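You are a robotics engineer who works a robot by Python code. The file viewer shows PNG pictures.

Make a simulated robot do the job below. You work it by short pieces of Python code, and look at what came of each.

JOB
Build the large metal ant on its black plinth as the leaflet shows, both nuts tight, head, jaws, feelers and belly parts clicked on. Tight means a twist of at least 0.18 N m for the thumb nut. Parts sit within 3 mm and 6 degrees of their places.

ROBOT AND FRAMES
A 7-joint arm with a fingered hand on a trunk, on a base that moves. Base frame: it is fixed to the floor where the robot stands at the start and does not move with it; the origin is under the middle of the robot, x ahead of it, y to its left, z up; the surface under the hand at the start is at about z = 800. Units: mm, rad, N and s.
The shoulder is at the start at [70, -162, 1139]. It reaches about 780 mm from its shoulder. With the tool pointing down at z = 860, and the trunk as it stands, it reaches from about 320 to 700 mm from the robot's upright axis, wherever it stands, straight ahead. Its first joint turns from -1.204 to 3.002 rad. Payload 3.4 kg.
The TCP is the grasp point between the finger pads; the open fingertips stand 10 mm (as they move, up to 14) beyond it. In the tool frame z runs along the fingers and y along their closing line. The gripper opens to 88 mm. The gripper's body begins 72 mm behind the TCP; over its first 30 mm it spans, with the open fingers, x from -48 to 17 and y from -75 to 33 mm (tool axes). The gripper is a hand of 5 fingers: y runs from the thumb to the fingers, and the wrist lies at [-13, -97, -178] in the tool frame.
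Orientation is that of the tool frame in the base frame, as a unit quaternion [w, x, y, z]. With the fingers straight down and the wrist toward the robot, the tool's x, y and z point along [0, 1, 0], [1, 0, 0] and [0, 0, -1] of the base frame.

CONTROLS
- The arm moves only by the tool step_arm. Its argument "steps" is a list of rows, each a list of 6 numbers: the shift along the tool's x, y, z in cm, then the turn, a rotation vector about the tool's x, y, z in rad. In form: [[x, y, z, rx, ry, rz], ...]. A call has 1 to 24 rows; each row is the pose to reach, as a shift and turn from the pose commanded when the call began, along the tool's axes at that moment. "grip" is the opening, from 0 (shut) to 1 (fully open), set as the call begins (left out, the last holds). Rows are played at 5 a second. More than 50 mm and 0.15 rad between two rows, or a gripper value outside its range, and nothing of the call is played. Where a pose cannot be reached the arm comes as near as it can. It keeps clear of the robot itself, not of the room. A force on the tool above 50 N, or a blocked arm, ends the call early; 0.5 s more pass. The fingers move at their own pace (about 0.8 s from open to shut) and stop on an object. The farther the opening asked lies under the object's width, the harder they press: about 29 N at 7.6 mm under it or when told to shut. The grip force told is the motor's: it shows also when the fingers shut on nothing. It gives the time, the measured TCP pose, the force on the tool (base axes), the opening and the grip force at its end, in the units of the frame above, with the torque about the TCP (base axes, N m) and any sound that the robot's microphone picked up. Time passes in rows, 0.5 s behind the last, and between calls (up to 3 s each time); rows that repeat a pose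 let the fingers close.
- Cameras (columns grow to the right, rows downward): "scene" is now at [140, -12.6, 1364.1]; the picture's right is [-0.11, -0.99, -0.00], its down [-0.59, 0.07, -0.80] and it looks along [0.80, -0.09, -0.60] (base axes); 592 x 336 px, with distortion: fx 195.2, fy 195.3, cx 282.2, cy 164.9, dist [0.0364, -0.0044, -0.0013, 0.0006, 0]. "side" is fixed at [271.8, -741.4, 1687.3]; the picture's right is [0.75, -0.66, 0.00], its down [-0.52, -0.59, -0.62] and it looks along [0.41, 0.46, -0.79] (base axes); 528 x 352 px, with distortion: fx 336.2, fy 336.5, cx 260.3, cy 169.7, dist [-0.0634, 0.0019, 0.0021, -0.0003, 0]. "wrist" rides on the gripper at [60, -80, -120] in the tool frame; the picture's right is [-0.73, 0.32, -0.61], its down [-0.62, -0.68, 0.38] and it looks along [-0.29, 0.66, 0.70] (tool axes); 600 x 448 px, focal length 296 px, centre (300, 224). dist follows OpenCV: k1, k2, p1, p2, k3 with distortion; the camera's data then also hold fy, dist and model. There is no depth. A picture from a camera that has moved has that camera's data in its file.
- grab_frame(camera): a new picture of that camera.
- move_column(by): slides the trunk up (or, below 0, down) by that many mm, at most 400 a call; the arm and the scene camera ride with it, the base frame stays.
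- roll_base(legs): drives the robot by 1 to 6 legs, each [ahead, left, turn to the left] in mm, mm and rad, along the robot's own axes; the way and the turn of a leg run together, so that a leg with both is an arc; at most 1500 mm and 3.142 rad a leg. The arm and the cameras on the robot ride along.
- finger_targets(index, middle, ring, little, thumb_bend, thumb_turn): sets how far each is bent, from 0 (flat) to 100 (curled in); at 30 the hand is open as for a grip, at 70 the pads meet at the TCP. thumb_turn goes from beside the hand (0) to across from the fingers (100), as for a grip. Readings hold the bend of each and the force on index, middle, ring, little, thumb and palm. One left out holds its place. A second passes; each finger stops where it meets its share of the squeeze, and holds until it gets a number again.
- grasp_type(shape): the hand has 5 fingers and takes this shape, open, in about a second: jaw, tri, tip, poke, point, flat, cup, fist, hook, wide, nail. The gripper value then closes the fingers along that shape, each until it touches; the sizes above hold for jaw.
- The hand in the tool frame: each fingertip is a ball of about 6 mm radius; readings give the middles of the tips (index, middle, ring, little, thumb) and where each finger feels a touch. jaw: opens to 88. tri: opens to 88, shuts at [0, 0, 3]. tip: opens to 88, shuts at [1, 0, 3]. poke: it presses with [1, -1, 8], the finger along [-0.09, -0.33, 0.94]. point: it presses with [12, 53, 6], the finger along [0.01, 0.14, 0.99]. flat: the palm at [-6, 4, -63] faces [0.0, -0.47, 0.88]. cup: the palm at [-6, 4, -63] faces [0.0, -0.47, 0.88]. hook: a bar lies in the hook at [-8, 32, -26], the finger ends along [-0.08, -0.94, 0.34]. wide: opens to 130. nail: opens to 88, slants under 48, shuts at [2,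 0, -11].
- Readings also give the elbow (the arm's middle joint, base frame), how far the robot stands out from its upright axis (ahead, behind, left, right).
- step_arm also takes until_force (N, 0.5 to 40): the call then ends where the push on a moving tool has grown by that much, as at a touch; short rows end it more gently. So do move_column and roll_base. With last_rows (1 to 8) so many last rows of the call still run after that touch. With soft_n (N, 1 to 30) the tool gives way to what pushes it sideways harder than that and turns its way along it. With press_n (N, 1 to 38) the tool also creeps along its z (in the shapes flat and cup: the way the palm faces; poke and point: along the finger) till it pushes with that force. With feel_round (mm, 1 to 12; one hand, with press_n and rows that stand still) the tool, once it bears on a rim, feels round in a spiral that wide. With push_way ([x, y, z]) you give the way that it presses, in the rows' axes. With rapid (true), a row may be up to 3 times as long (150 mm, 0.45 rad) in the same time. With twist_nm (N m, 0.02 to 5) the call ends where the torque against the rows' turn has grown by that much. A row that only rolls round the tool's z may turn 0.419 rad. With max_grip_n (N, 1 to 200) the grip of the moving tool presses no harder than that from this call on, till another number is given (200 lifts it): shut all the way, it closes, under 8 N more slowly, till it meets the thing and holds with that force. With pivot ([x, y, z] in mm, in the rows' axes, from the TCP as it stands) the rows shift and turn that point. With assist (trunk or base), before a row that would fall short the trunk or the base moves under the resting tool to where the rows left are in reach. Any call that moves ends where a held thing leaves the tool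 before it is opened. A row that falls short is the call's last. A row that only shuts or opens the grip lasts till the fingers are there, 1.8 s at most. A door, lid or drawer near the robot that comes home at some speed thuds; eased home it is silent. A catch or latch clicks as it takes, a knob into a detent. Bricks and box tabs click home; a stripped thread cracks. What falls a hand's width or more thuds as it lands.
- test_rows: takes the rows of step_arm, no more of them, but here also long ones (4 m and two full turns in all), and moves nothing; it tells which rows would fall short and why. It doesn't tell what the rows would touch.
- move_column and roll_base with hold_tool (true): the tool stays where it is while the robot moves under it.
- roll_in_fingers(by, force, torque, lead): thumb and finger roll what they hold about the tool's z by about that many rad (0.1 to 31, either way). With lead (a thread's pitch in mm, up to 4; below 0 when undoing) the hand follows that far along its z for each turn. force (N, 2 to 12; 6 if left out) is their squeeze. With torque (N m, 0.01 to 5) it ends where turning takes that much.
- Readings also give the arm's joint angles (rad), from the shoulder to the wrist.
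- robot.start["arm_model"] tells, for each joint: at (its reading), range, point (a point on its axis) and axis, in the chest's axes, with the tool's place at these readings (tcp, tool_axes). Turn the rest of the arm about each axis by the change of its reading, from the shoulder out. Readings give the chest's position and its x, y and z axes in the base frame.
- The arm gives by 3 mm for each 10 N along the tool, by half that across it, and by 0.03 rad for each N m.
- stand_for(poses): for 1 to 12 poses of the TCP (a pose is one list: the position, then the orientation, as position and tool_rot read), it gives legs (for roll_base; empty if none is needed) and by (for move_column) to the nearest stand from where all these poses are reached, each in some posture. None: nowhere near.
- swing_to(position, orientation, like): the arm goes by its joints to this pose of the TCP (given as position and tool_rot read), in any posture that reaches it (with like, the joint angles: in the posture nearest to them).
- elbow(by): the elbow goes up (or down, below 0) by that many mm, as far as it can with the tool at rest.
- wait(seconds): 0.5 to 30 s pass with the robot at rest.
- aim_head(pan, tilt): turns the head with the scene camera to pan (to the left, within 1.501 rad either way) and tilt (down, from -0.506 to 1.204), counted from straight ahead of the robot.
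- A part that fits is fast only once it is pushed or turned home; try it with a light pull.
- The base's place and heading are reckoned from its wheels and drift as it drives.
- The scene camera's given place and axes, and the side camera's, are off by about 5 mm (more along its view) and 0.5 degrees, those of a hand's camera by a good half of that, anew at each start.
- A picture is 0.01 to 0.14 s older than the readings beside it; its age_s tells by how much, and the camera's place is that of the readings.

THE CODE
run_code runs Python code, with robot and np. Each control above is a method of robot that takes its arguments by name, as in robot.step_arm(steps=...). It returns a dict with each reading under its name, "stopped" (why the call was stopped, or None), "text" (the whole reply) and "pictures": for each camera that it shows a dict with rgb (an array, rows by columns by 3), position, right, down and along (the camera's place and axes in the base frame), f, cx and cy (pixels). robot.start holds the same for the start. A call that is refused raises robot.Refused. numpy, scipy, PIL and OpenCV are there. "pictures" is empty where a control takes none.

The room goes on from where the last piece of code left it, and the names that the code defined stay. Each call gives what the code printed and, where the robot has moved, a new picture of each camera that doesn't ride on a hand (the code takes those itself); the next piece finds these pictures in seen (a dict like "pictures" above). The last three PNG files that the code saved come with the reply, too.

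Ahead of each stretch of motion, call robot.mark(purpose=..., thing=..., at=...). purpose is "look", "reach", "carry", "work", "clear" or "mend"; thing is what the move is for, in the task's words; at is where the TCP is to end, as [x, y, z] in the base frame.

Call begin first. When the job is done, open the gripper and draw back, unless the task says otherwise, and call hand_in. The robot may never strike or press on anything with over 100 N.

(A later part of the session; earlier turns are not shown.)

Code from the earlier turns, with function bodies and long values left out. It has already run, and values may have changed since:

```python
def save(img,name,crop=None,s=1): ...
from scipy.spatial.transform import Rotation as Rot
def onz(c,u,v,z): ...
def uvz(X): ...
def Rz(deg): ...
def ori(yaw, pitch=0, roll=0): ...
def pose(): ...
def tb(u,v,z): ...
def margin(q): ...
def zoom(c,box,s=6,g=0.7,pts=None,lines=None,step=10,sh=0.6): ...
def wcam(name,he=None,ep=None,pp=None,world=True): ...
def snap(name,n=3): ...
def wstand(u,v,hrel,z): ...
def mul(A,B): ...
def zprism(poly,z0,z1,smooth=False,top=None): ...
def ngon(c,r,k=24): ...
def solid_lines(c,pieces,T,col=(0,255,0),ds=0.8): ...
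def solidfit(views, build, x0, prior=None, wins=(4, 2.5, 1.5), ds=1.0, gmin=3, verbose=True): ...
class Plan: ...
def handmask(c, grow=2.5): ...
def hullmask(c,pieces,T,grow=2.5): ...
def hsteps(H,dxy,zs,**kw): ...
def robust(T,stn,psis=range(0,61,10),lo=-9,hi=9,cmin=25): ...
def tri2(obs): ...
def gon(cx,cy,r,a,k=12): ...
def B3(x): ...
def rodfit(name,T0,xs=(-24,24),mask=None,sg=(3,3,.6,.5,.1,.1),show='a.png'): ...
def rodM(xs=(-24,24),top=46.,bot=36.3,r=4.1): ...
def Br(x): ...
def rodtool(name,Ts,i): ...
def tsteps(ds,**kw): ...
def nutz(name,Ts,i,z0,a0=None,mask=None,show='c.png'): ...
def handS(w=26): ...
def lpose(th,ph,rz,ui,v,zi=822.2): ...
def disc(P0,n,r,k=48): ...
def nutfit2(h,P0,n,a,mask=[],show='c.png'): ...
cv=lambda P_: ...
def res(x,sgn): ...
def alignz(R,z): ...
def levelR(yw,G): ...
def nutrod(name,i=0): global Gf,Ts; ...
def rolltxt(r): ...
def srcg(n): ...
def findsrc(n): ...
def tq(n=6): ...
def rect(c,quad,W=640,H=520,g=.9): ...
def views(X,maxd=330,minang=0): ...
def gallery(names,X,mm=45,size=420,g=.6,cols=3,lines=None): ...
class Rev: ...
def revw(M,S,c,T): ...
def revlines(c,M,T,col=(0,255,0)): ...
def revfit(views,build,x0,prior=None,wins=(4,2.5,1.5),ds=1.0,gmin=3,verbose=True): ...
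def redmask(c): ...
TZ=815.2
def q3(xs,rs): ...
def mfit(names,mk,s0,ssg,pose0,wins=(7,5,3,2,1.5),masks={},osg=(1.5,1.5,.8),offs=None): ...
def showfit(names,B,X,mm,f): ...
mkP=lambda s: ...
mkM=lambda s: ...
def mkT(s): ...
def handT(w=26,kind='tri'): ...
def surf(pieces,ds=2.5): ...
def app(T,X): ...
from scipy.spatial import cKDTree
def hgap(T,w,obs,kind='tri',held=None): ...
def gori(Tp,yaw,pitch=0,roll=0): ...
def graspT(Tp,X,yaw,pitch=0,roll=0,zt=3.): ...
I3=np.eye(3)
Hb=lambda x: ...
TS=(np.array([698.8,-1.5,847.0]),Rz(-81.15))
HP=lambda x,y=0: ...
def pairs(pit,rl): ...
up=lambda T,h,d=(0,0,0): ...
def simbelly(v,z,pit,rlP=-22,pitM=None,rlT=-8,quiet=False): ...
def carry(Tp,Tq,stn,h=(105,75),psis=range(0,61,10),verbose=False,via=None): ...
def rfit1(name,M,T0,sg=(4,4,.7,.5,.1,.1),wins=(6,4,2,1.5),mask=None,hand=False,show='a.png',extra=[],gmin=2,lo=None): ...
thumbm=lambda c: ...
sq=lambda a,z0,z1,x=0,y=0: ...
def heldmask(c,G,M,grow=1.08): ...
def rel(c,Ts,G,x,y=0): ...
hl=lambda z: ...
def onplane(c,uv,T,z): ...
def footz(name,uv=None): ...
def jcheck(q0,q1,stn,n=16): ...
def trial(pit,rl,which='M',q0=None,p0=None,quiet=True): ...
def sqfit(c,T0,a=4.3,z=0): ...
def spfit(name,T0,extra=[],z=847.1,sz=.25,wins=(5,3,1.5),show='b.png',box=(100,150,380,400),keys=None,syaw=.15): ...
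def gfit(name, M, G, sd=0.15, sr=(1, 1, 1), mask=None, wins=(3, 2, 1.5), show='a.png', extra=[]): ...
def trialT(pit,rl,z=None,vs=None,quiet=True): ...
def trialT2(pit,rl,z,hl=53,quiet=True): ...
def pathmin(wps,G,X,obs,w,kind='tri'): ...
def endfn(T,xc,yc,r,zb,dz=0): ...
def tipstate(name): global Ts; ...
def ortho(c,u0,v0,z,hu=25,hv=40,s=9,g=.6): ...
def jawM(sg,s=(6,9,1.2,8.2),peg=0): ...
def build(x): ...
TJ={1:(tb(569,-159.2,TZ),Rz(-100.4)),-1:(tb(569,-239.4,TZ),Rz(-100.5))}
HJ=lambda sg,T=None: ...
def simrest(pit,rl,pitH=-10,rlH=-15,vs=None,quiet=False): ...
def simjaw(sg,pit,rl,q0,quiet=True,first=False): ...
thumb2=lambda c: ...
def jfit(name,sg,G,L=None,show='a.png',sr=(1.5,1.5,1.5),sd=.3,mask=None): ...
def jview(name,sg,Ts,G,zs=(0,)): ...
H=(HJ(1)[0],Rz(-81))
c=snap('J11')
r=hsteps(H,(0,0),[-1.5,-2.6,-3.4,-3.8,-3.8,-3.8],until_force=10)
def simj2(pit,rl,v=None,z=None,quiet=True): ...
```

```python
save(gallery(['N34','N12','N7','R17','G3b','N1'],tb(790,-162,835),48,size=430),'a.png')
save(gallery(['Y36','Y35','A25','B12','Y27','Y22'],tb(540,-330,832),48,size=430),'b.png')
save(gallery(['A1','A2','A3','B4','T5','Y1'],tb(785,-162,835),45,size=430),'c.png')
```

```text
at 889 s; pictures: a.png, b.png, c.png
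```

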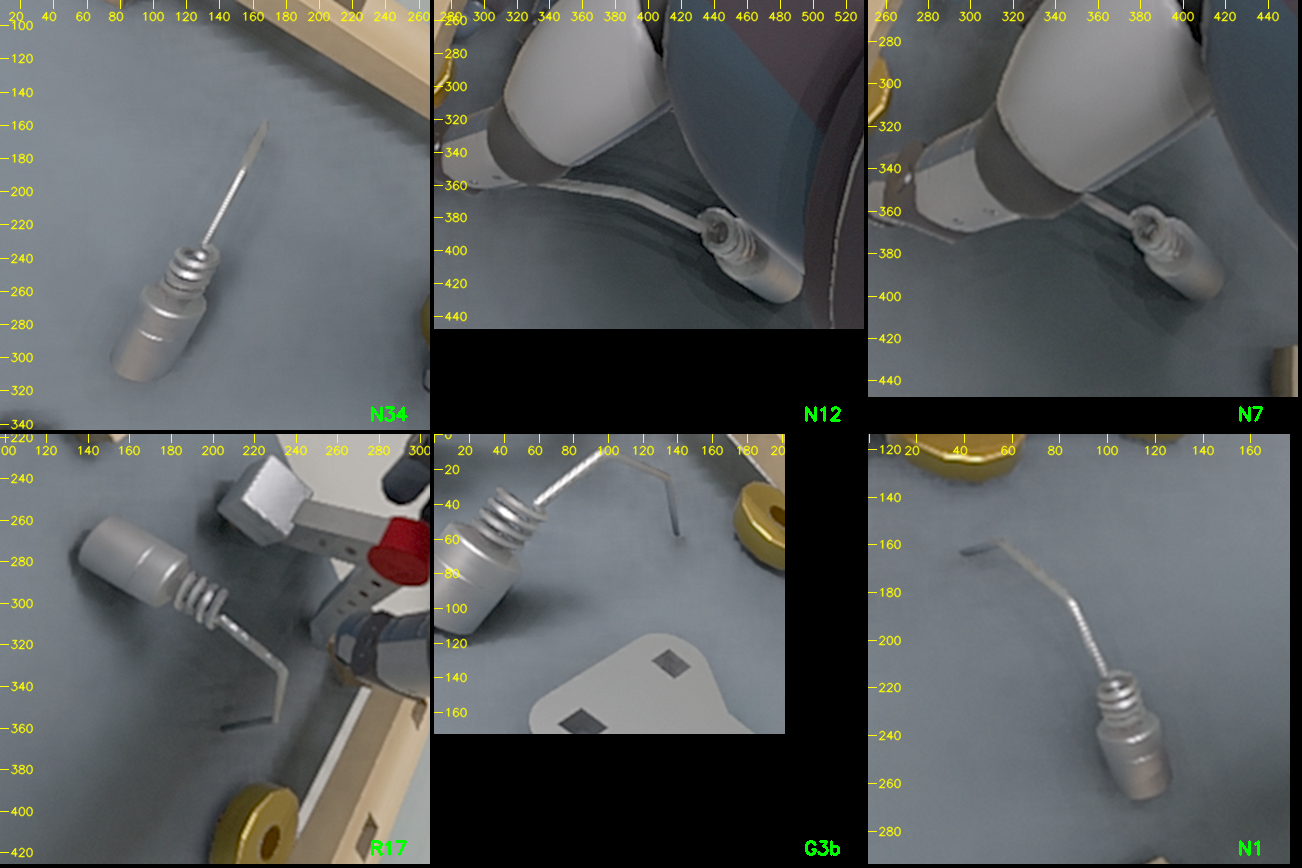

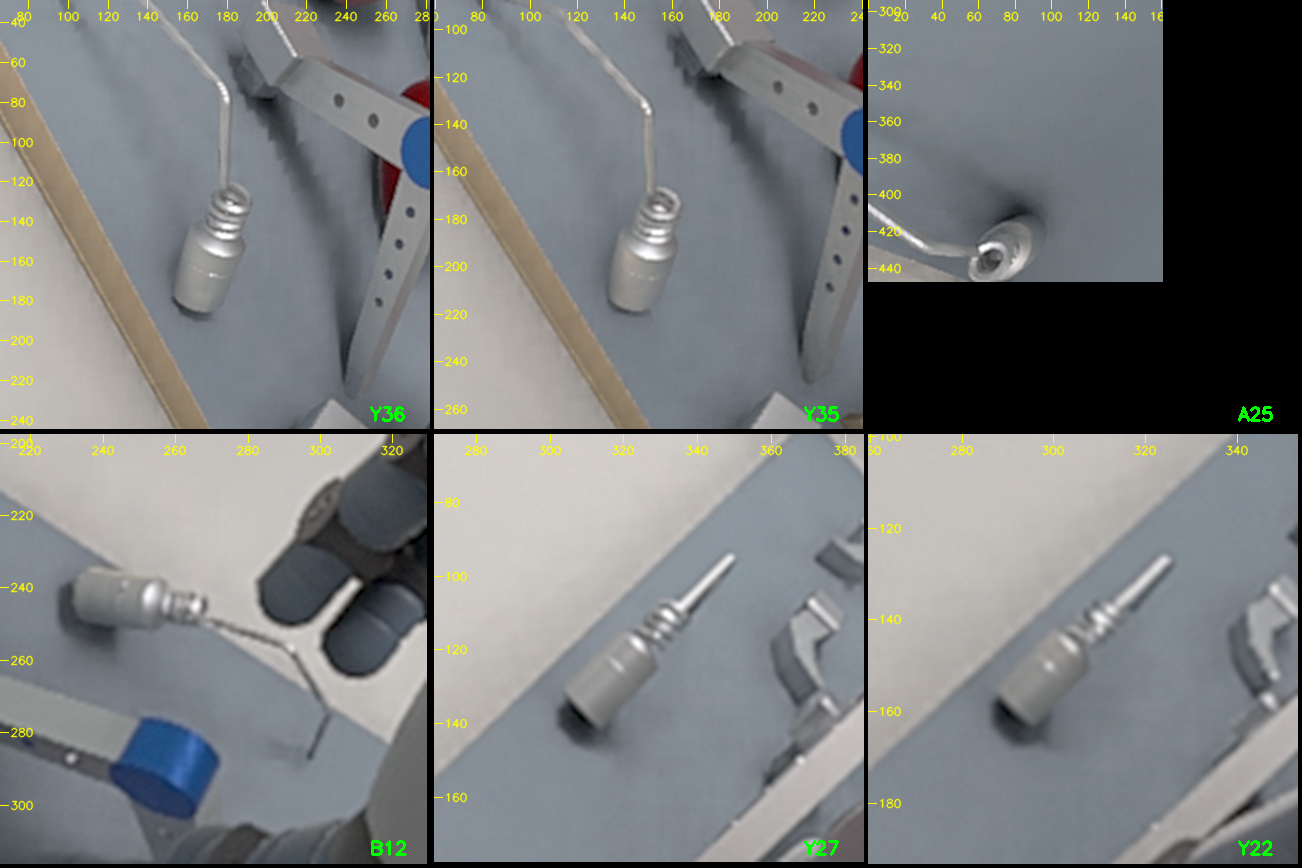

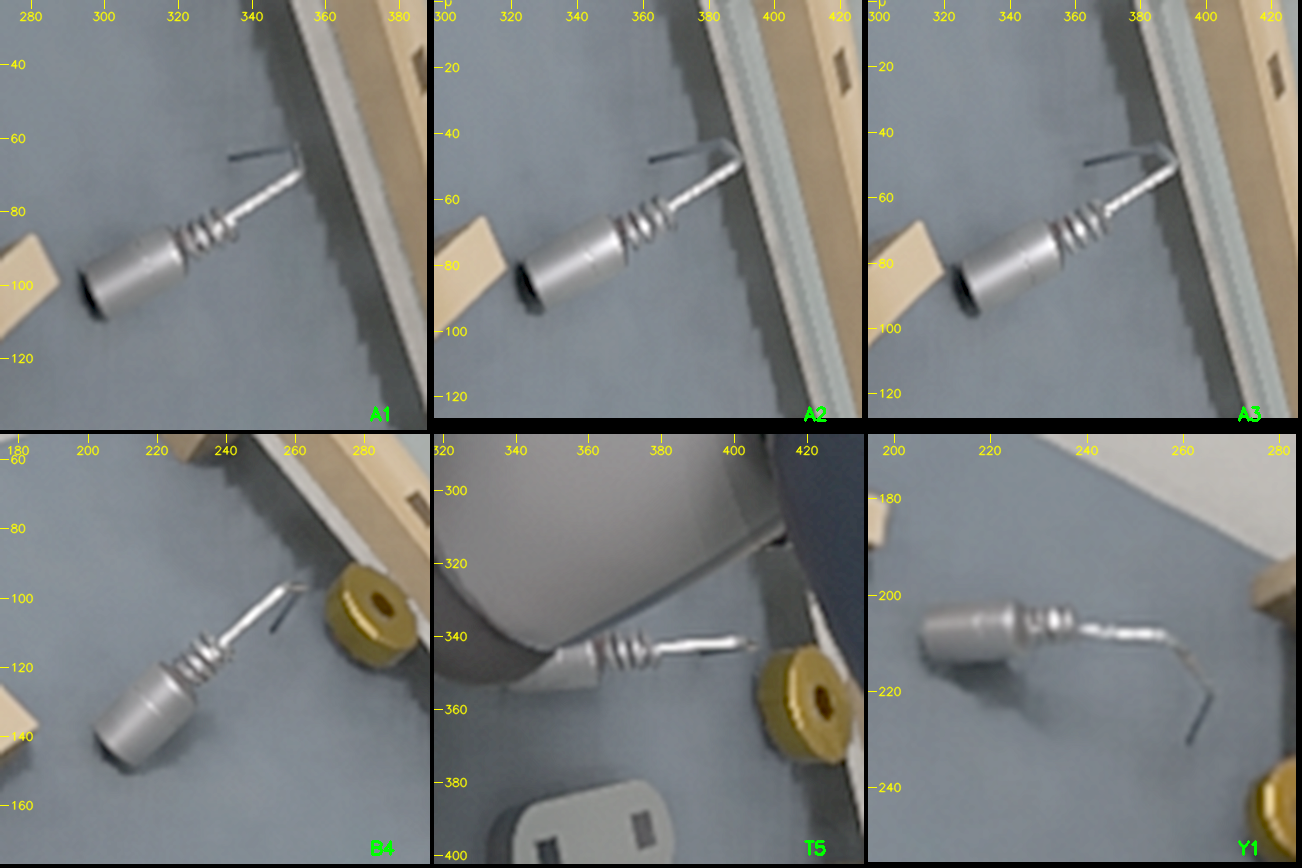

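```python
print(views(tb(638,-148,845),260))
save(gallery(['A2','A1','J1','J2','J5','J7'],tb(638,-144,838),38,size=430),'a.png')
```

```text
[(117, 'A3', -29, 56, [222.0, 173.0]), (119, 'A2', -29, 56, [223.0, 171.0]), (125, 'A12', 27, 60, [95.0, 43.0]), (125, 'A13', 26, 61, [96.0, 51.0]), (126, 'G1', 33, 64, [212.0, 291.0]), (147, 'A1', -32, 61, [194.0, 185.0]), (148, 'A4', -31, 64, [176.0, 183.0]), (157, 'T5', 27, 70, [189.0, 316.0]), (168, 'A11', 25, 68, [77.0, 96.0]), (174, 'A14', 28, 69, [68.0, 95.0]), (199, 'J1', -23, 39, [315.0, 184.0]), (207, 'G1b', 33, 74, [155.0, 322.0]), (207, 'J7', -21, 35, [306.0, 191.0]), (230, 'T4', -59, 70, [194.0, 338.0]), (231, 'T2', -62, 69, [199.0, 342.0]), (232, 'T3', -62, 68, [203.0, 344.0])]
at 889 s; pictures: a.png
```

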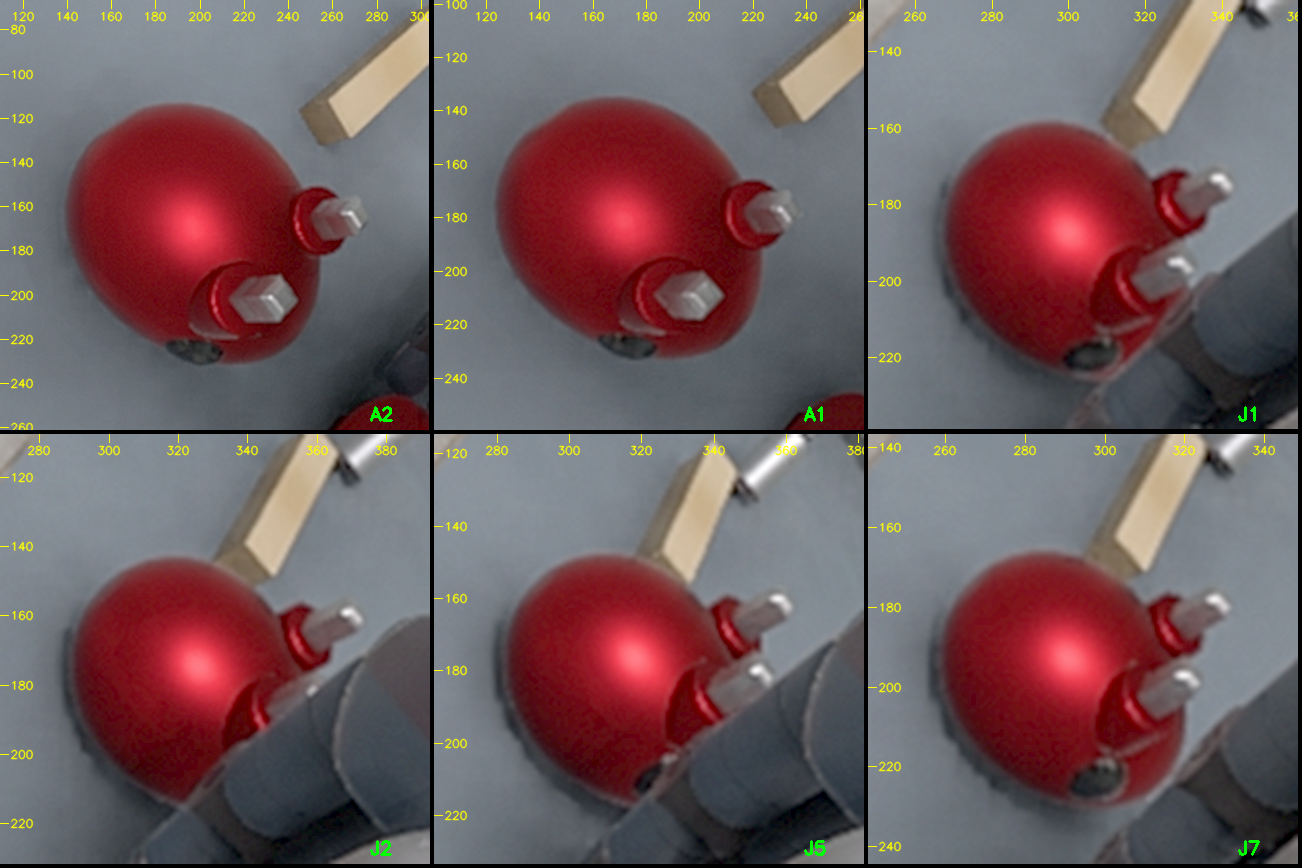

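```python
def pinT(s,sg): return (np.array([s[0],sg*s[1],s[2]]),Rot.from_euler('yx',[s[3],-sg*s[4]],degrees=True).as_matrix())
def xfp(p,T): q=dict(p);q['V']=app(T,p['V']);return q
def pinsM(s,boss=4):
    out=[]
    for sg in (1,-1):
        T=pinT(s,sg);out+=[xfp(sq(s[5],0,s[6]),T),xfp(zprism(ngon((0,0),s[7],20),-boss,0,smooth=True),T)]
    return out
nH=['A2','A1','A12','G1','T5','A11','J1','J7','J5','T4','Y1','T7']
sH0=np.array([11,11,33.5,10,0,2.4,9.5,6.]);ns=len(sH0)
# per-view start from the pins' tips
TH0=(tb(638.4,-141,TZ),Rz(-100.4))
x0=np.r_[sH0,np.zeros(3*len(nH))]
def build(x): return [(pinsM(x[:ns]),(TH0[0]+x[ns+3*i:ns+3*i+3],TH0[1])) for i in range(len(nH))]
vwH=[(wcam(n),handmask(wcam(n))) for n in nH]
xH=solidfit(vwH,build,x0,lambda x:(x-x0)/np.r_[[3,2,3,15,5,.5,2,1],np.tile([1.2,1.2,.7],len(nH))],wins=(6,4,3,2,1.5),ds=.7,gmin=2,verbose=False)
print(xH[:ns].round(2),xH[ns:].reshape(-1,3).round(1).tolist());B=dict(zip(nH,build(xH)))
it=iter(nH);save(gallery(nH,tb(638.4,-152,850),22,size=320,cols=4,lines=lambda c:solid_lines(c,*B[next(it)],ds=.6)),'a.png')
```

```text
[12.5  11.01 33.24  0.13 -0.22  2.57  9.24  6.29] [[-0.0, -1.0, -0.0], [0.2, -0.0, 0.0], [0.1, 1.4, -0.1], [0.9, 1.1, 0.3], [-0.4, -0.3, -0.2], [0.7, -0.6, -0.0], [-0.6, -1.0, -0.1], [0.7, 0.2, 0.0], [0.0, 0.2, -0.1], [-0.2, 0.2, 0.1], [-0.1, 0.1, 0.1], [-0.1, -0.8, -0.0]]
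at 889 s; pictures: a.png
```

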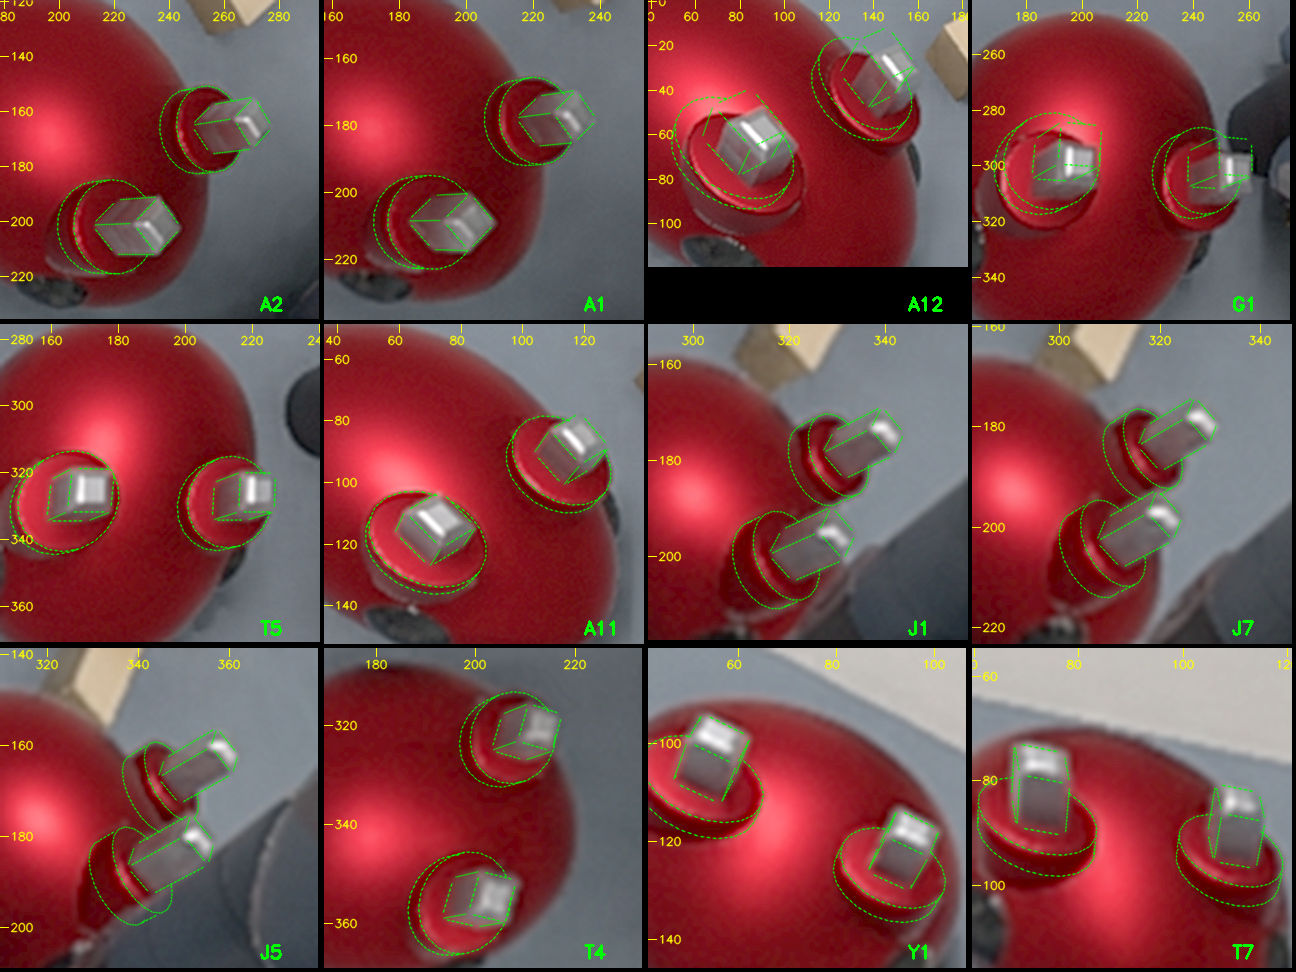

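```python
sH=np.array([12.5,11,33.2,0,0,2.55,9.6,6.3]);PINS=pinsM(sH)
nH2=['A2','A1','T5','A11','J7','T4','Y1','T7','G1b']
offs={n:xH[ns+3*i:ns+3*i+3] for i,n in enumerate(nH)};offs['G1b']=np.zeros(3)
def mkH(s):
    xs=np.array([s[0],s[0]*.45,0,s[1]*.5,s[1]]);return Rev(s[0]+.02,s[1]-.02,q3(xs,[0,s[2],s[3],s[4],0]),s[5],s[6],open0=True)
class Rev2(Rev):
    def samples(s,C,ds=1.):
        f=(1-np.cos(np.linspace(0,np.pi,int(1.5*(s.x1-s.x0)/ds))[1:-1]))/2;S=[]
        for sg in (-1,1):
            x=s.x0+(s.x1-s.x0)*f;t,ok=s.silt(x,sg,C);ok&=s.P(x,t)[:,2]>s.zb+.7;S.append(('sil',sg,f[ok]))
        return S
def mkH(s):
    xs=np.array([s[0],s[0]*.5,0,s[1]*.5,s[1]]);return Rev2(s[0]+.02,s[1]-.02,q3(xs,[0,s[2],s[3],s[4],0]),s[5],s[6])
EYES=[zprism(ngon((14,sg*18),5,10),16,27) for sg in (1,-1)]
def hmask(c,T): return hullmask(c,pinsM(sH,9)+EYES,T,2.)
s0=np.array([-25,28,20,22.5,19.5,16,.8]);x0=np.r_[s0,np.ravel([offs[n] for n in nH2])]
def build(x): return [(mkH(x[:7]),(TH0[0]+x[7+3*i:10+3*i],TH0[1])) for i in range(len(nH2))]
vw=[(wcam(n),handmask(wcam(n))+hmask(wcam(n),(TH0[0]+offs[n],TH0[1]))) for n in nH2]
xB=revfit(vw,build,x0,lambda x:(x-x0)/np.r_[[4,4,3,3,3,4,.2],np.tile([.3,.3,.3],len(nH2)-1),[1.5,1.5,.5]],wins=(10,6,4,2,1.5),verbose=7,gmin=2)
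B=dict(zip(nH2,build(xB)));it=iter(nH2);save(gallery(nH2,tb(638.4,-143,835),36,size=400,lines=lambda c:revlines(c,*B[next(it)])),'a.png');MH=mkH(xB[:7])
```

```text
revfit n [104, 103, 112, 101, 85, 97, 74, 53, 114] median 0.20  x [-18.16  32.92  17.69  21.41  19.59  13.97   0.84]  sd [0.14 0.15 0.09 0.06 0.08 0.21 0.01]
at 889 s; pictures: a.png
```

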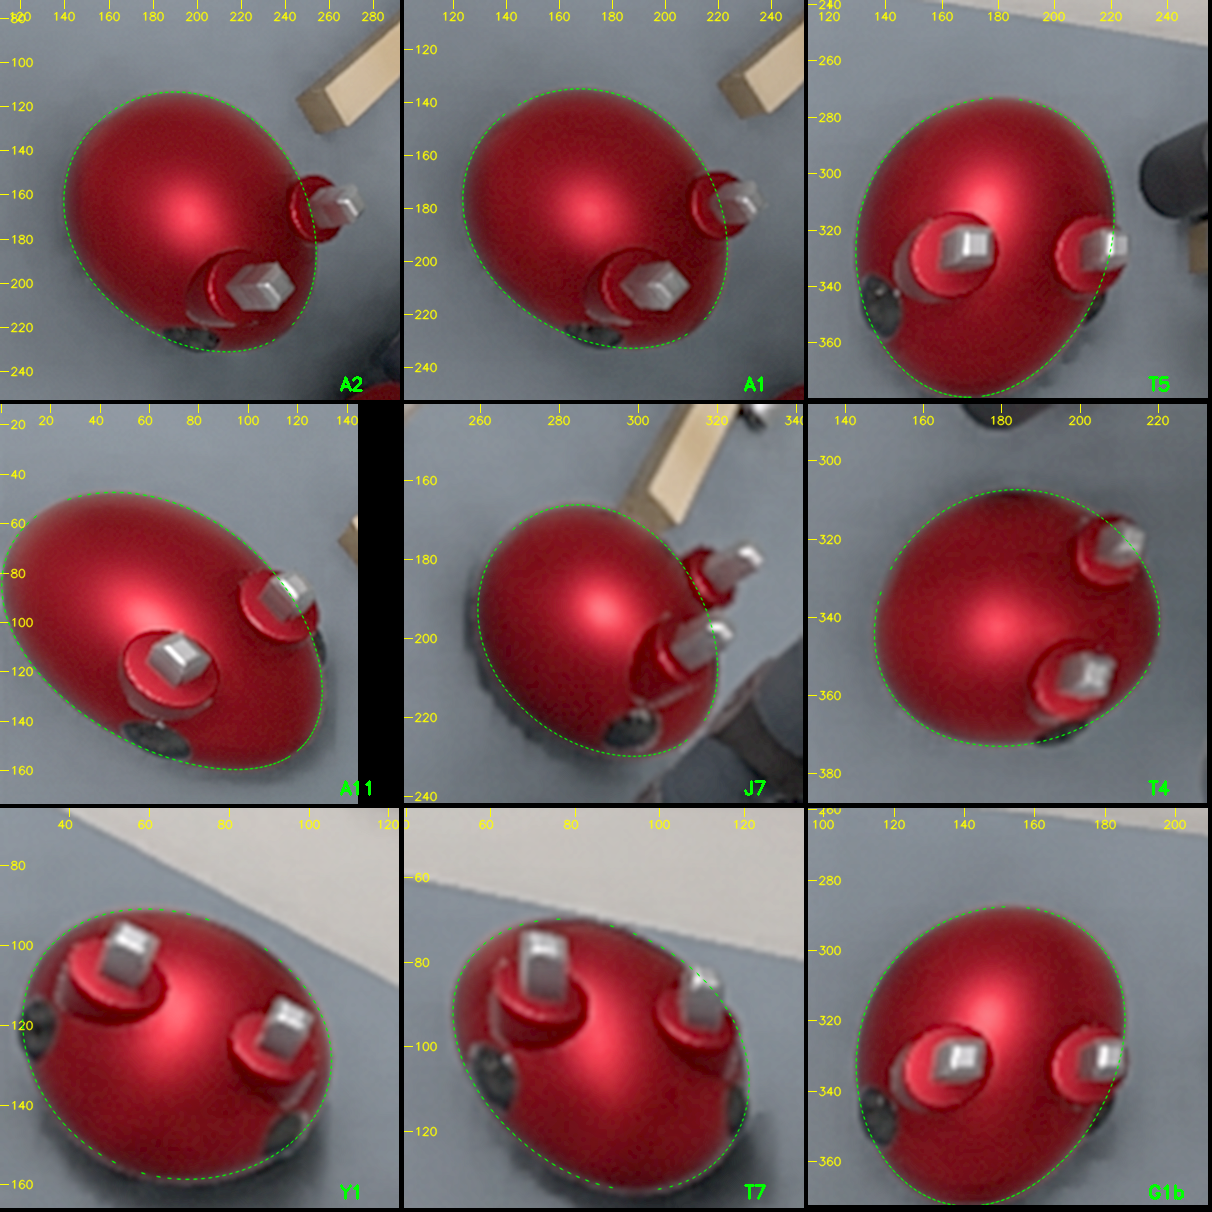

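```python
def rod(a,b,r,k=12):
    a=np.array(a,float);b=np.array(b,float);d=b-a;L=np.linalg.norm(d);d/=L;e=np.array([0,1.,0]);R=np.c_[np.cross(e,d),e,d];return xfp(zprism(ngon((0,0),r,k),0,L,smooth=True),(a,R))
def feelM(s,spring=True):
    rs,Ls,rsp,Lsp,w0x,ax,az,kx,kz,tx,tz,rw=s
    return [zprism(ngon((0,0),rs,24),0,Ls,smooth=True)]+([zprism(ngon((0,0),rsp,16),Ls+1,Lsp,smooth=True)] if spring else [])+[rod((w0x,0,Lsp),(ax,0,az),rw),rod((ax,0,az),(kx,0,kz),rw),rod((kx,0,kz),(tx,0,tz),rw*.9)]
def archT(u,v,yaw,tilt=39.,z=None): return (tb(u,v,TZ+6.3*np.sin(np.radians(tilt)) if z is None else z),Rz(yaw)@Rot.from_euler('y',tilt,degrees=True).as_matrix())
sF0=np.array([6.3,18,4.2,27.5,2.5,5.6,46.1,30.7,50.4,55.7,39.6,.9])
F1=archT(761.3,-162,-10.7,39,820.3)
nF=['N34','N33','R17','G3b','N1','A1','B4','Y1','N7']
save(gallery(nF,tb(790,-162,835),48,size=400,lines=lambda c:solid_lines(c,feelM(sF0),F1)),'a.png')
for nm,obs in dict(base=[('Y36',(168,176)),('B12',(233,241)),('Y27',(311,135))],top=[('Y36',(182,129)),('B12',(267,245)),('Y27',(334,111))],apex=[('Y36',(179,75)),('B12',(292,257)),('Y27',(349,95))],tip=[('B12',(297,287)),('Y35',(40,100))]).items():
    if nm!='tip': X,e=tri2([(wcam(n),uv) for n,uv in obs]);print(nm,uvz(X).round(1),e)
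print(uvz(onz(wcam('B12'),297,287,TZ)))
```

```text
base [ 538.1 -351.8  820.1] [np.float64(14.5), np.float64(11.2), np.float64(5.1)]
top [ 537.5 -333.9  841.2] [np.float64(14.5), np.float64(8.8), np.float64(3.1)]
apex [ 538.3 -315.   850.5] [np.float64(14.4), np.float64(7.8), np.float64(2.7)]
[ 541.87 -288.65  815.2 ]
at 889 s; pictures: a.png
```

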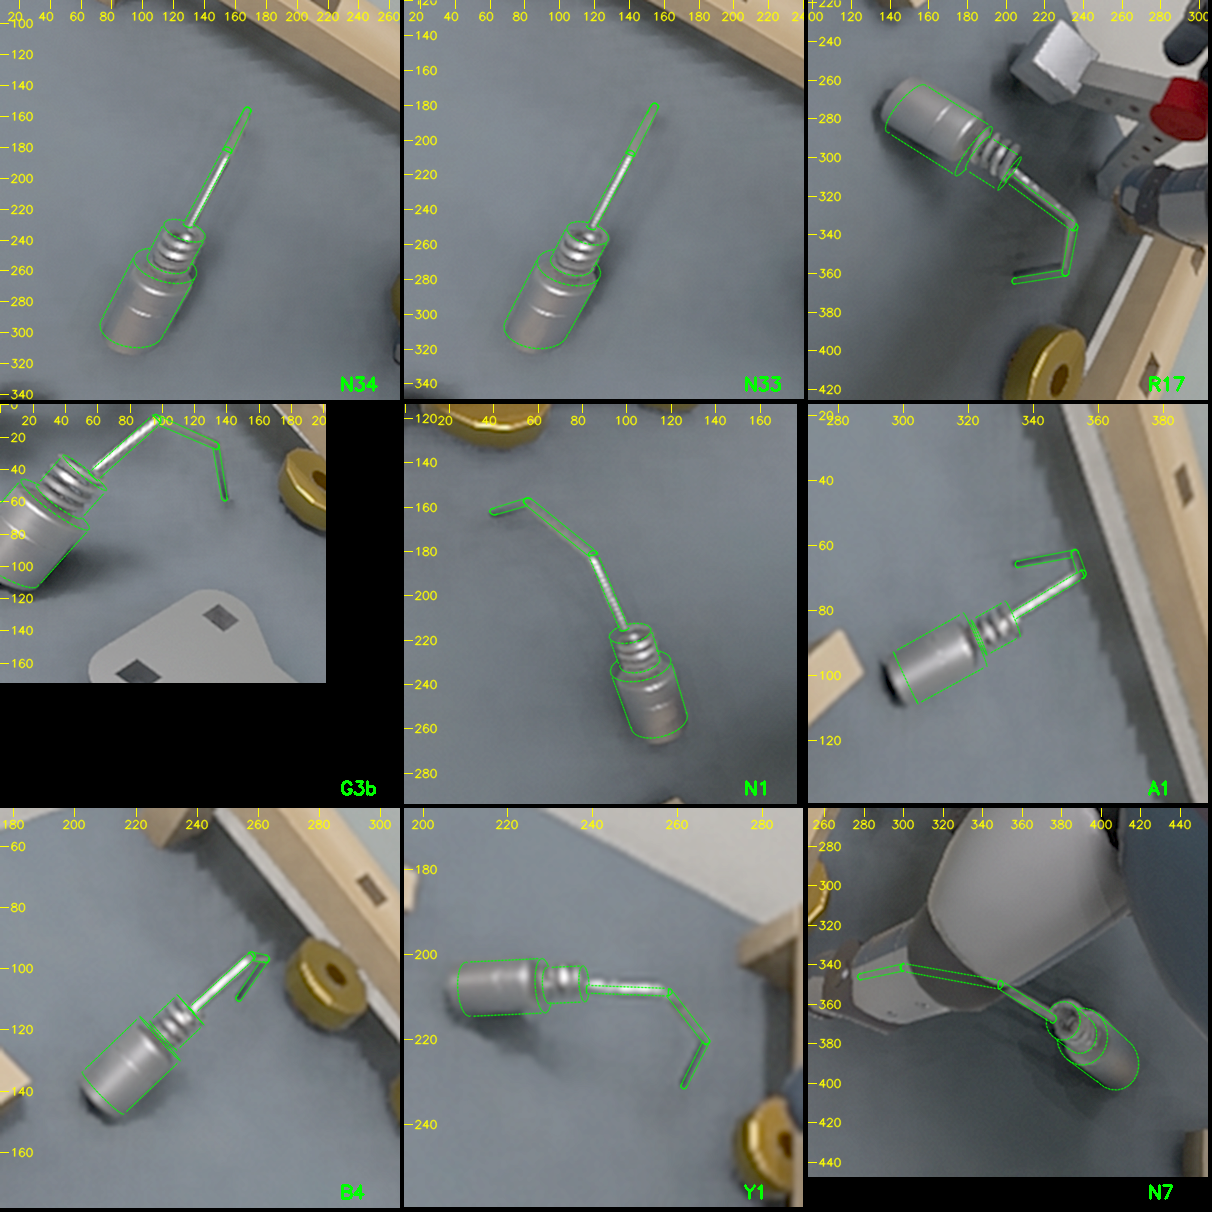

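```python
nF=['N34','N33','R17','G3b','N1','A1','B4','Y1','A2','T8']
sF0=np.array([5.8,18,3.8,28.5,2.5,5.6,47.6,30.7,51.9,55.7,41.1,.9]);ns=12
x0=np.r_[sF0,760.3,-162,819.2,-10.7,39,np.zeros(3*len(nF))]
def build(x): 
    T=archT(x[12],x[13],x[15],x[16],x[14]);M=feelM(x[:12]);return [(M,(T[0]+x[17+3*i:20+3*i],T[1])) for i in range(len(nF))]
vw=[(wcam(n),handmask(wcam(n))) for n in nF]
xF=solidfit(vw,build,x0,lambda x:(x-x0)/np.r_[[1,2,.5,2,1,2,2,2,2,2,2,.1],[2,2,1.5,2,3],np.tile([1,1,.4],len(nF))],wins=(4,3,2,1.5),ds=.8,gmin=1.5,verbose=False)
print(xF[:17].round(2),xF[17:].reshape(-1,3).round(1).tolist());B=dict(zip(nF,build(xF)))
it=iter(nF[:9]);save(gallery(nF[:9],tb(785,-162,835),42,size=420,lines=lambda c:solid_lines(c,*B[next(it)])),'a.png')
```

```text
[   5.99   17.69    3.44   28.49    1.84    5.7    46.92   31.83   51.6    56.03   40.91    0.82  759.61 -162.15  819.19  -10.5    38.69] [[0.1, -0.6, -0.1], [0.6, -0.3, -0.2], [-0.4, -0.0, 0.4], [1.1, -0.2, 0.2], [0.1, 0.2, -0.2], [-0.7, 0.7, 0.0], [0.1, 0.0, -0.1], [-0.4, 0.2, -0.0], [-0.6, -0.1, 0.2], [0.0, 0.0, -0.4]]
at 889 s; pictures: a.png
```

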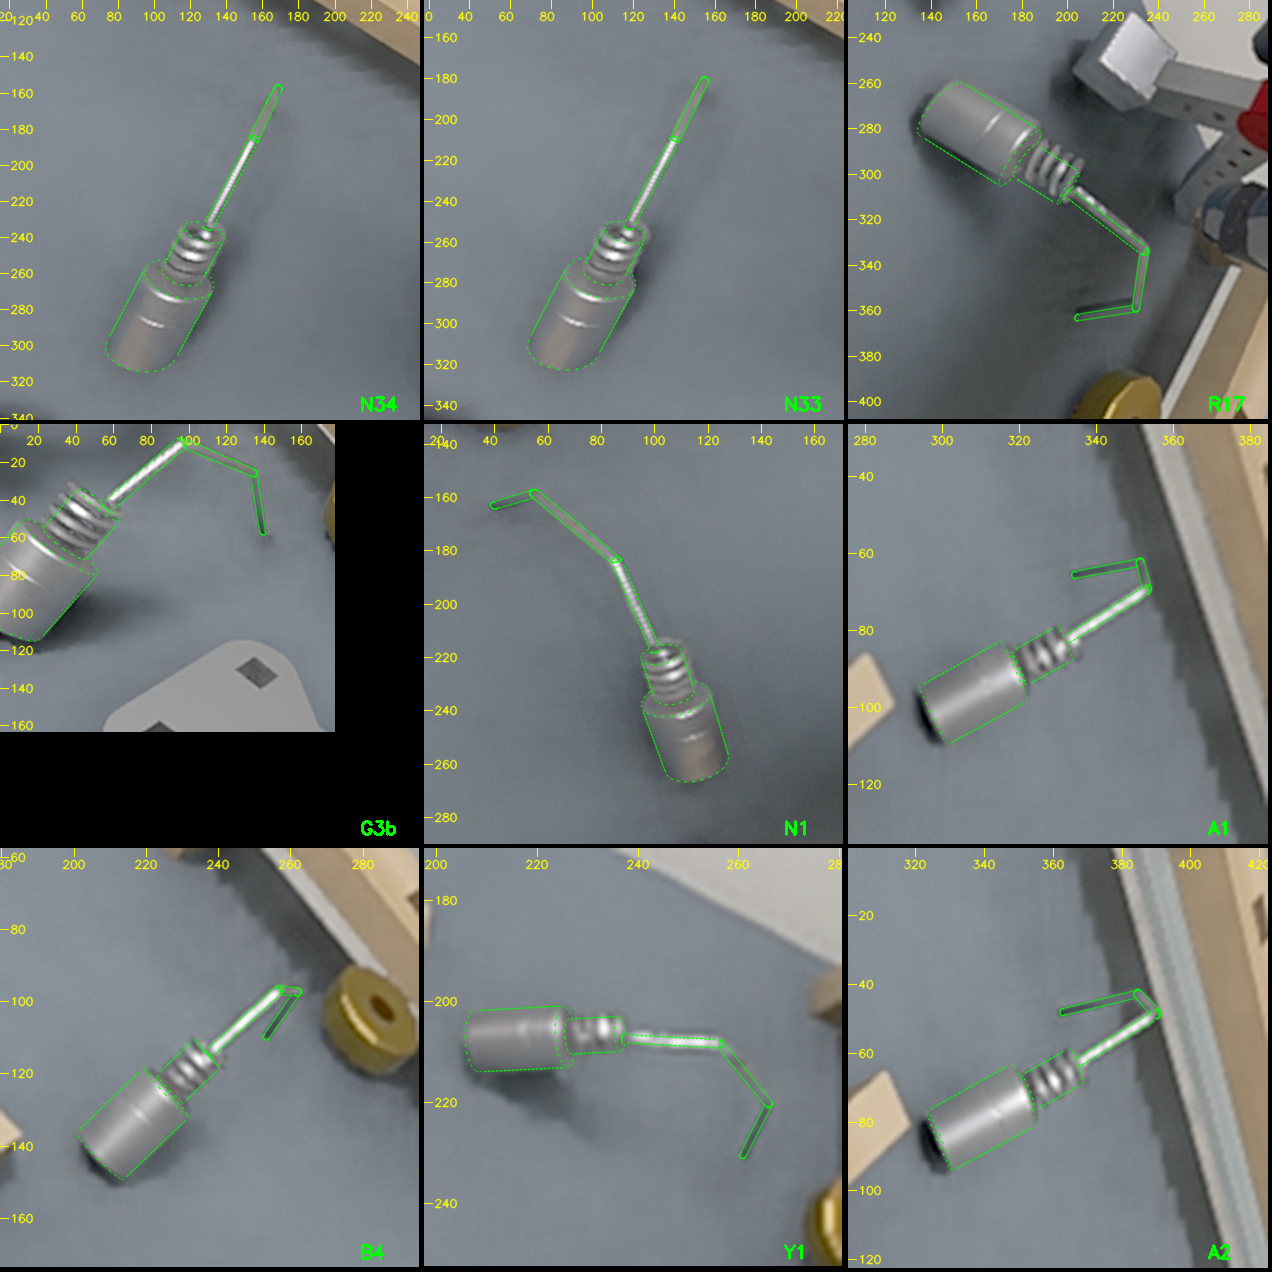

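```python
sF=xF[:12].copy();FM=feelM(sF);F1=archT(759.6,-162.15,-10.5,38.7,819.2);F2=archT(540,-355,79.5,38.7,819.2)
FC=surf(FM,1.5);FUP=surf(FM[1:],1.5)
code='''
def handT(w=26,kind='tri'):
    y=w/2+6.2
    def fing(x0,x1): return [(x0,y,3.5,6.5),(x0+(x1-x0)*.27,y*.68+12,-15,6.7),(x0+(x1-x0)*.55,y*.36+21,-32,7.4),(x1,22,-62,10)]
    ch=[fing(7.4,8),fing(-7,-6)] if kind=='tri' else [fing(.3,8),[(-6,22,-60,9),(-8,19,-29,7.4),(-8,1,-28,6.6),(-7,-3,-43,6.2)]]
    ch+=[[(-22,20,-62,9),(-22,16,-30,7.3),(-22,-2,-31,6.6),(-21,-5,-50,6.2)],[(-38,17,-67,9),(-37.4,13,-38.5,6.5),(-33,-4,-40,6.3),(-30,-5,-56,6)],
        [(0,-y-.7,2.3,7.5),(0,-y*.8-13,-16,7.6),(1,-y*.4-32,-45,10),(3,-35,-72,16)],[(-37,12,-72,11),(-36,-45,-102,13)],[(5,20,-66,13),(-3,-45,-98,20)],[(-15,-45,-110,30),(-13,-97,-178,45)],[(60,-80,-120,18),(40,-85,-150,20)]]
    S=[];lab=[]
    for k,c_ in enumerate(ch):
        c_=np.array(c_,float)
        for a,b in zip(c_[:-1],c_[1:]):
            for t in np.linspace(0,1,7): S.append(a+(b-a)*t);lab.append(['index','middle','ring','little','thumb','edge','palm','wrist','cam'][k])
    return np.array(S),lab
'''
open('lib43.py','w').write(code);exec(code)
tF=cKDTree(FUP);Id=(np.zeros(3),I3)
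def selfgap(yaw,pit,rl,zg=12,kind='tip',w=9):
    S,lab=handT(w,kind);T=graspT(Id,(0,0,zg),yaw,pit,rl);d=tF.query(app(T,S[:,:3]))[0]-S[:,3];return d.min()
rolls=list(range(-70,71,10))
for kind in ('tip','tri'):
    print(kind,'     roll',rolls)
    for yaw in range(-180,180,20): print('%5d'%yaw,' '.join('%4.0f'%selfgap(yaw,0,rl,11,kind) for rl in rolls))
```

```text
tip      roll [-70, -60, -50, -40, -30, -20, -10, 0, 10, 20, 30, 40, 50, 60, 70]
 -180    3    3    3    0   -1   -1   -2   -8   -3    3    3    3    3    3    3
 -160    3    3    3   -1   -1   -7   -6    0    3    3    3    3    3    3    3
 -140    3    1   -5   -8   -6   -3   -1    3    3    3    3    3    3    3    3
 -120    3   -4   -3   -3   -2   -5   -0    3    3    3    3    3    3    3    3
 -100   -5   -6   -6   -6   -6   -6   -0    3    3    3    3    3    3    3    3
  -80   -1   -5   -6   -3   -4   -6   -0    3    3    3    3    3    3    3    3
  -60   -6   -7   -7   -7   -4   -6   -1    3    3    3    3    3    3    3    3
  -40    3   -3   -7   -4   -7   -8   -3    3    3    3    3    3    3    3    3
  -20    3    3   -3   -6   -3   -7   -5   -5    2    3    3    3    3    3    3
    0    3    3    3   -3   -5   -4   -7   -3   -6    0    3    3    3    3    3
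   20    3    3    3    0   -5   -5   -6   -7   -2   -7   -2    3    3    3    3
   40    3    3    3    2   -3   -6   -6   -3   -7   -4   -7   -5    0    3    3
   60    3    3    3    3   -2   -5   -6   -5   -7   -5   -6   -8   -6   -7   -3
   80    3    3    3    3   -2   -5   -6   -6   -6   -3   -1    0    3   -2   -1
  100    3    3    3    3   -1   -4   -7   -6   -5   -6   -4   -1    3    3    3
  120    3    3    3    3   -2   -3   -4   -4   -1    2    3    3   -1   -5    0
  140    3    3    3    3   -2   -1   -3   -2    3    1   -5   -8   -6   -1    3
  160    3    3    3    1   -2   -0   -2    0   -4   -8   -2    3    3    3    3
tri      roll [-70, -60, -50, -40, -30, -20, -10, 0, 10, 20, 30, 40, 50, 60, 70]
 -180    1    2    2    0   -1    3   -2   -8   -3    3    3    3    2    2    1
 -160    1    2    2   -1   -1   -7   -6    0    3    3    3    3    2    2    1
 -140    1    1   -5   -8   -6   -0    3    3    3    3    3    3    2    2    1
 -120    1   -4   -3   -3    1    3    3    3    3    3    3    3    2    2    1
 -100   -5   -6   -6   -3    2    3    3    3    3    3    3    3    2    2    1
  -80   -1   -5   -6   -3    1    3    3    3    3    3    3    3    2    2    1
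  -60   -6   -7   -6   -7   -5   -1    3    3    3    3    3    3    2    2    1
  -40    1   -3   -7   -6   -6   -7   -5    1    3    3    3    3    2    2    1
  -20    1    2   -3   -6   -3   -7   -3   -7   -1    3    3    3    2    2    1
    0    1    2    2   -3   -5   -1   -7   -2   -7   -2    3    3    2    2    1
   20    1    2    2    0   -5   -5    0   -6   -4   -6   -4    3    2    2    1
   40    1    2    2    2   -3   -6   -6   -2   -3   -8   -5   -7   -1    2    1
   60    1    2    2    3   -2   -5   -6   -5   -7   -5   -4   -7   -6   -7   -4
   80    1    2    2    3   -2   -5   -6   -4   -6   -3   -1    0    2   -2   -1
  100    1    2    2    3   -1   -4   -7   -5   -5   -5   -4   -1    2    2    1
  120    1    2    2    3   -2   -3   -1    1    3    3    3    3   -1   -5    0
  140    1    2    2    3   -2   -1    3    3    3    1   -5   -8   -6   -1    1
  160    1    2    2    1   -2    1    3    1   -4   -8   -2    3    2    2    1
at 889 s; pictures: none, as the robot has not moved
```

```python
import time
HPin=lambda sg,T=None:mul(TS if T is None else T,(np.array([81.5,11*sg,33.2]),I3))
def bestreach(T,vs,zs=(1090,1150,1220),cmin=22):
    b=(0,None,None)
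    for v in vs:
        for z in zs:
            stn=STN[v,z];m=robust(T,stn,psis=range(0,91,15),cmin=cmin)
            if m[0]>b[0]: b=(m[0],v,z)
    return b
STN={(v,z):wstand(30,v,66.8,z) for v in range(-600,501,50) for z in (1090,1150,1220)}
def traygap(T,w,kind):
    S,lab=handT(w,kind);X=app(T,S[:,:3]);return (X[:,2]-S[:,3]-TZ).min()
t0=time.time();MAP={}
rolls=list(range(-70,71,10))
for yaw in range(-180,180,20):
    row=[]
    for rl in rolls:
        if selfgap(yaw,0,rl,11,'tip')<1.5 and selfgap(yaw,0,rl,11,'tri')<1.5: row.append('   .');continue
        b=bestreach(graspT(HPin(-1),(0,0,11),yaw,0,rl),(-200,-100,0,100,200,300,400));MAP['P',yaw,rl]=b;row.append('%4.0f'%(b[0]*100))
    print('%5d'%yaw,' '.join(row))
print(time.time()-t0)
```

```text
-180  107  106  110    .    .   77    .    .    .    0    0    0    0    0    0
 -160   92  102   92    .    .    .    .    .    0    0    0    0    0    0    0
 -140   48    .    .    .    .    .    0    0    0    0    0    0    0    0    0
 -120    0    .    .    .    .    0    0    0    0    0    0    0    0    0    0
 -100    .    .    .    .    0    0    0    0    0    0    0    0    0    0    0
  -80    .    .    .    .    .    0    0    0    0    0    6   13    3    0    0
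  -60    .    .    .    .    .    .    0    0   14   33   48   56   54   46   14
  -40    0    .    .    .    .    .    .   25   49   69   66   65   57    0    0
  -20    0    0    .    .    .    .    .    .   75   73   69   61    0    0    0
    0    0    0    0    .    .    .    .    .    .    .   51    0    0    0    0
   20    0    0    0    .    .    .    .    .    .    .    .    0    0    0    0
   40    0   46   64   72    .    .    .    .    .    .    .    .    .   21   40
   60   49   66   69   70    .    .    .    .    .    .    .    .    .    .    .
   80    0   46   64   73    .    .    .    .    .    .    .    .   99    .    .
  100    0    0    0   66    .    .    .    .    .    .    .    .   75   60   52
  120    0    0    0    0    .    .    .    .   86   71   61   41    .    .    .
  140    0    0    0   75    .    .   90   87   67    .    .    .    .    .    0
  160   73   81   89    .    .    .   81    .    .    .    .    0    0    0    0
41.21612191200256
at 889 s; pictures: none, as the robot has not moved
```

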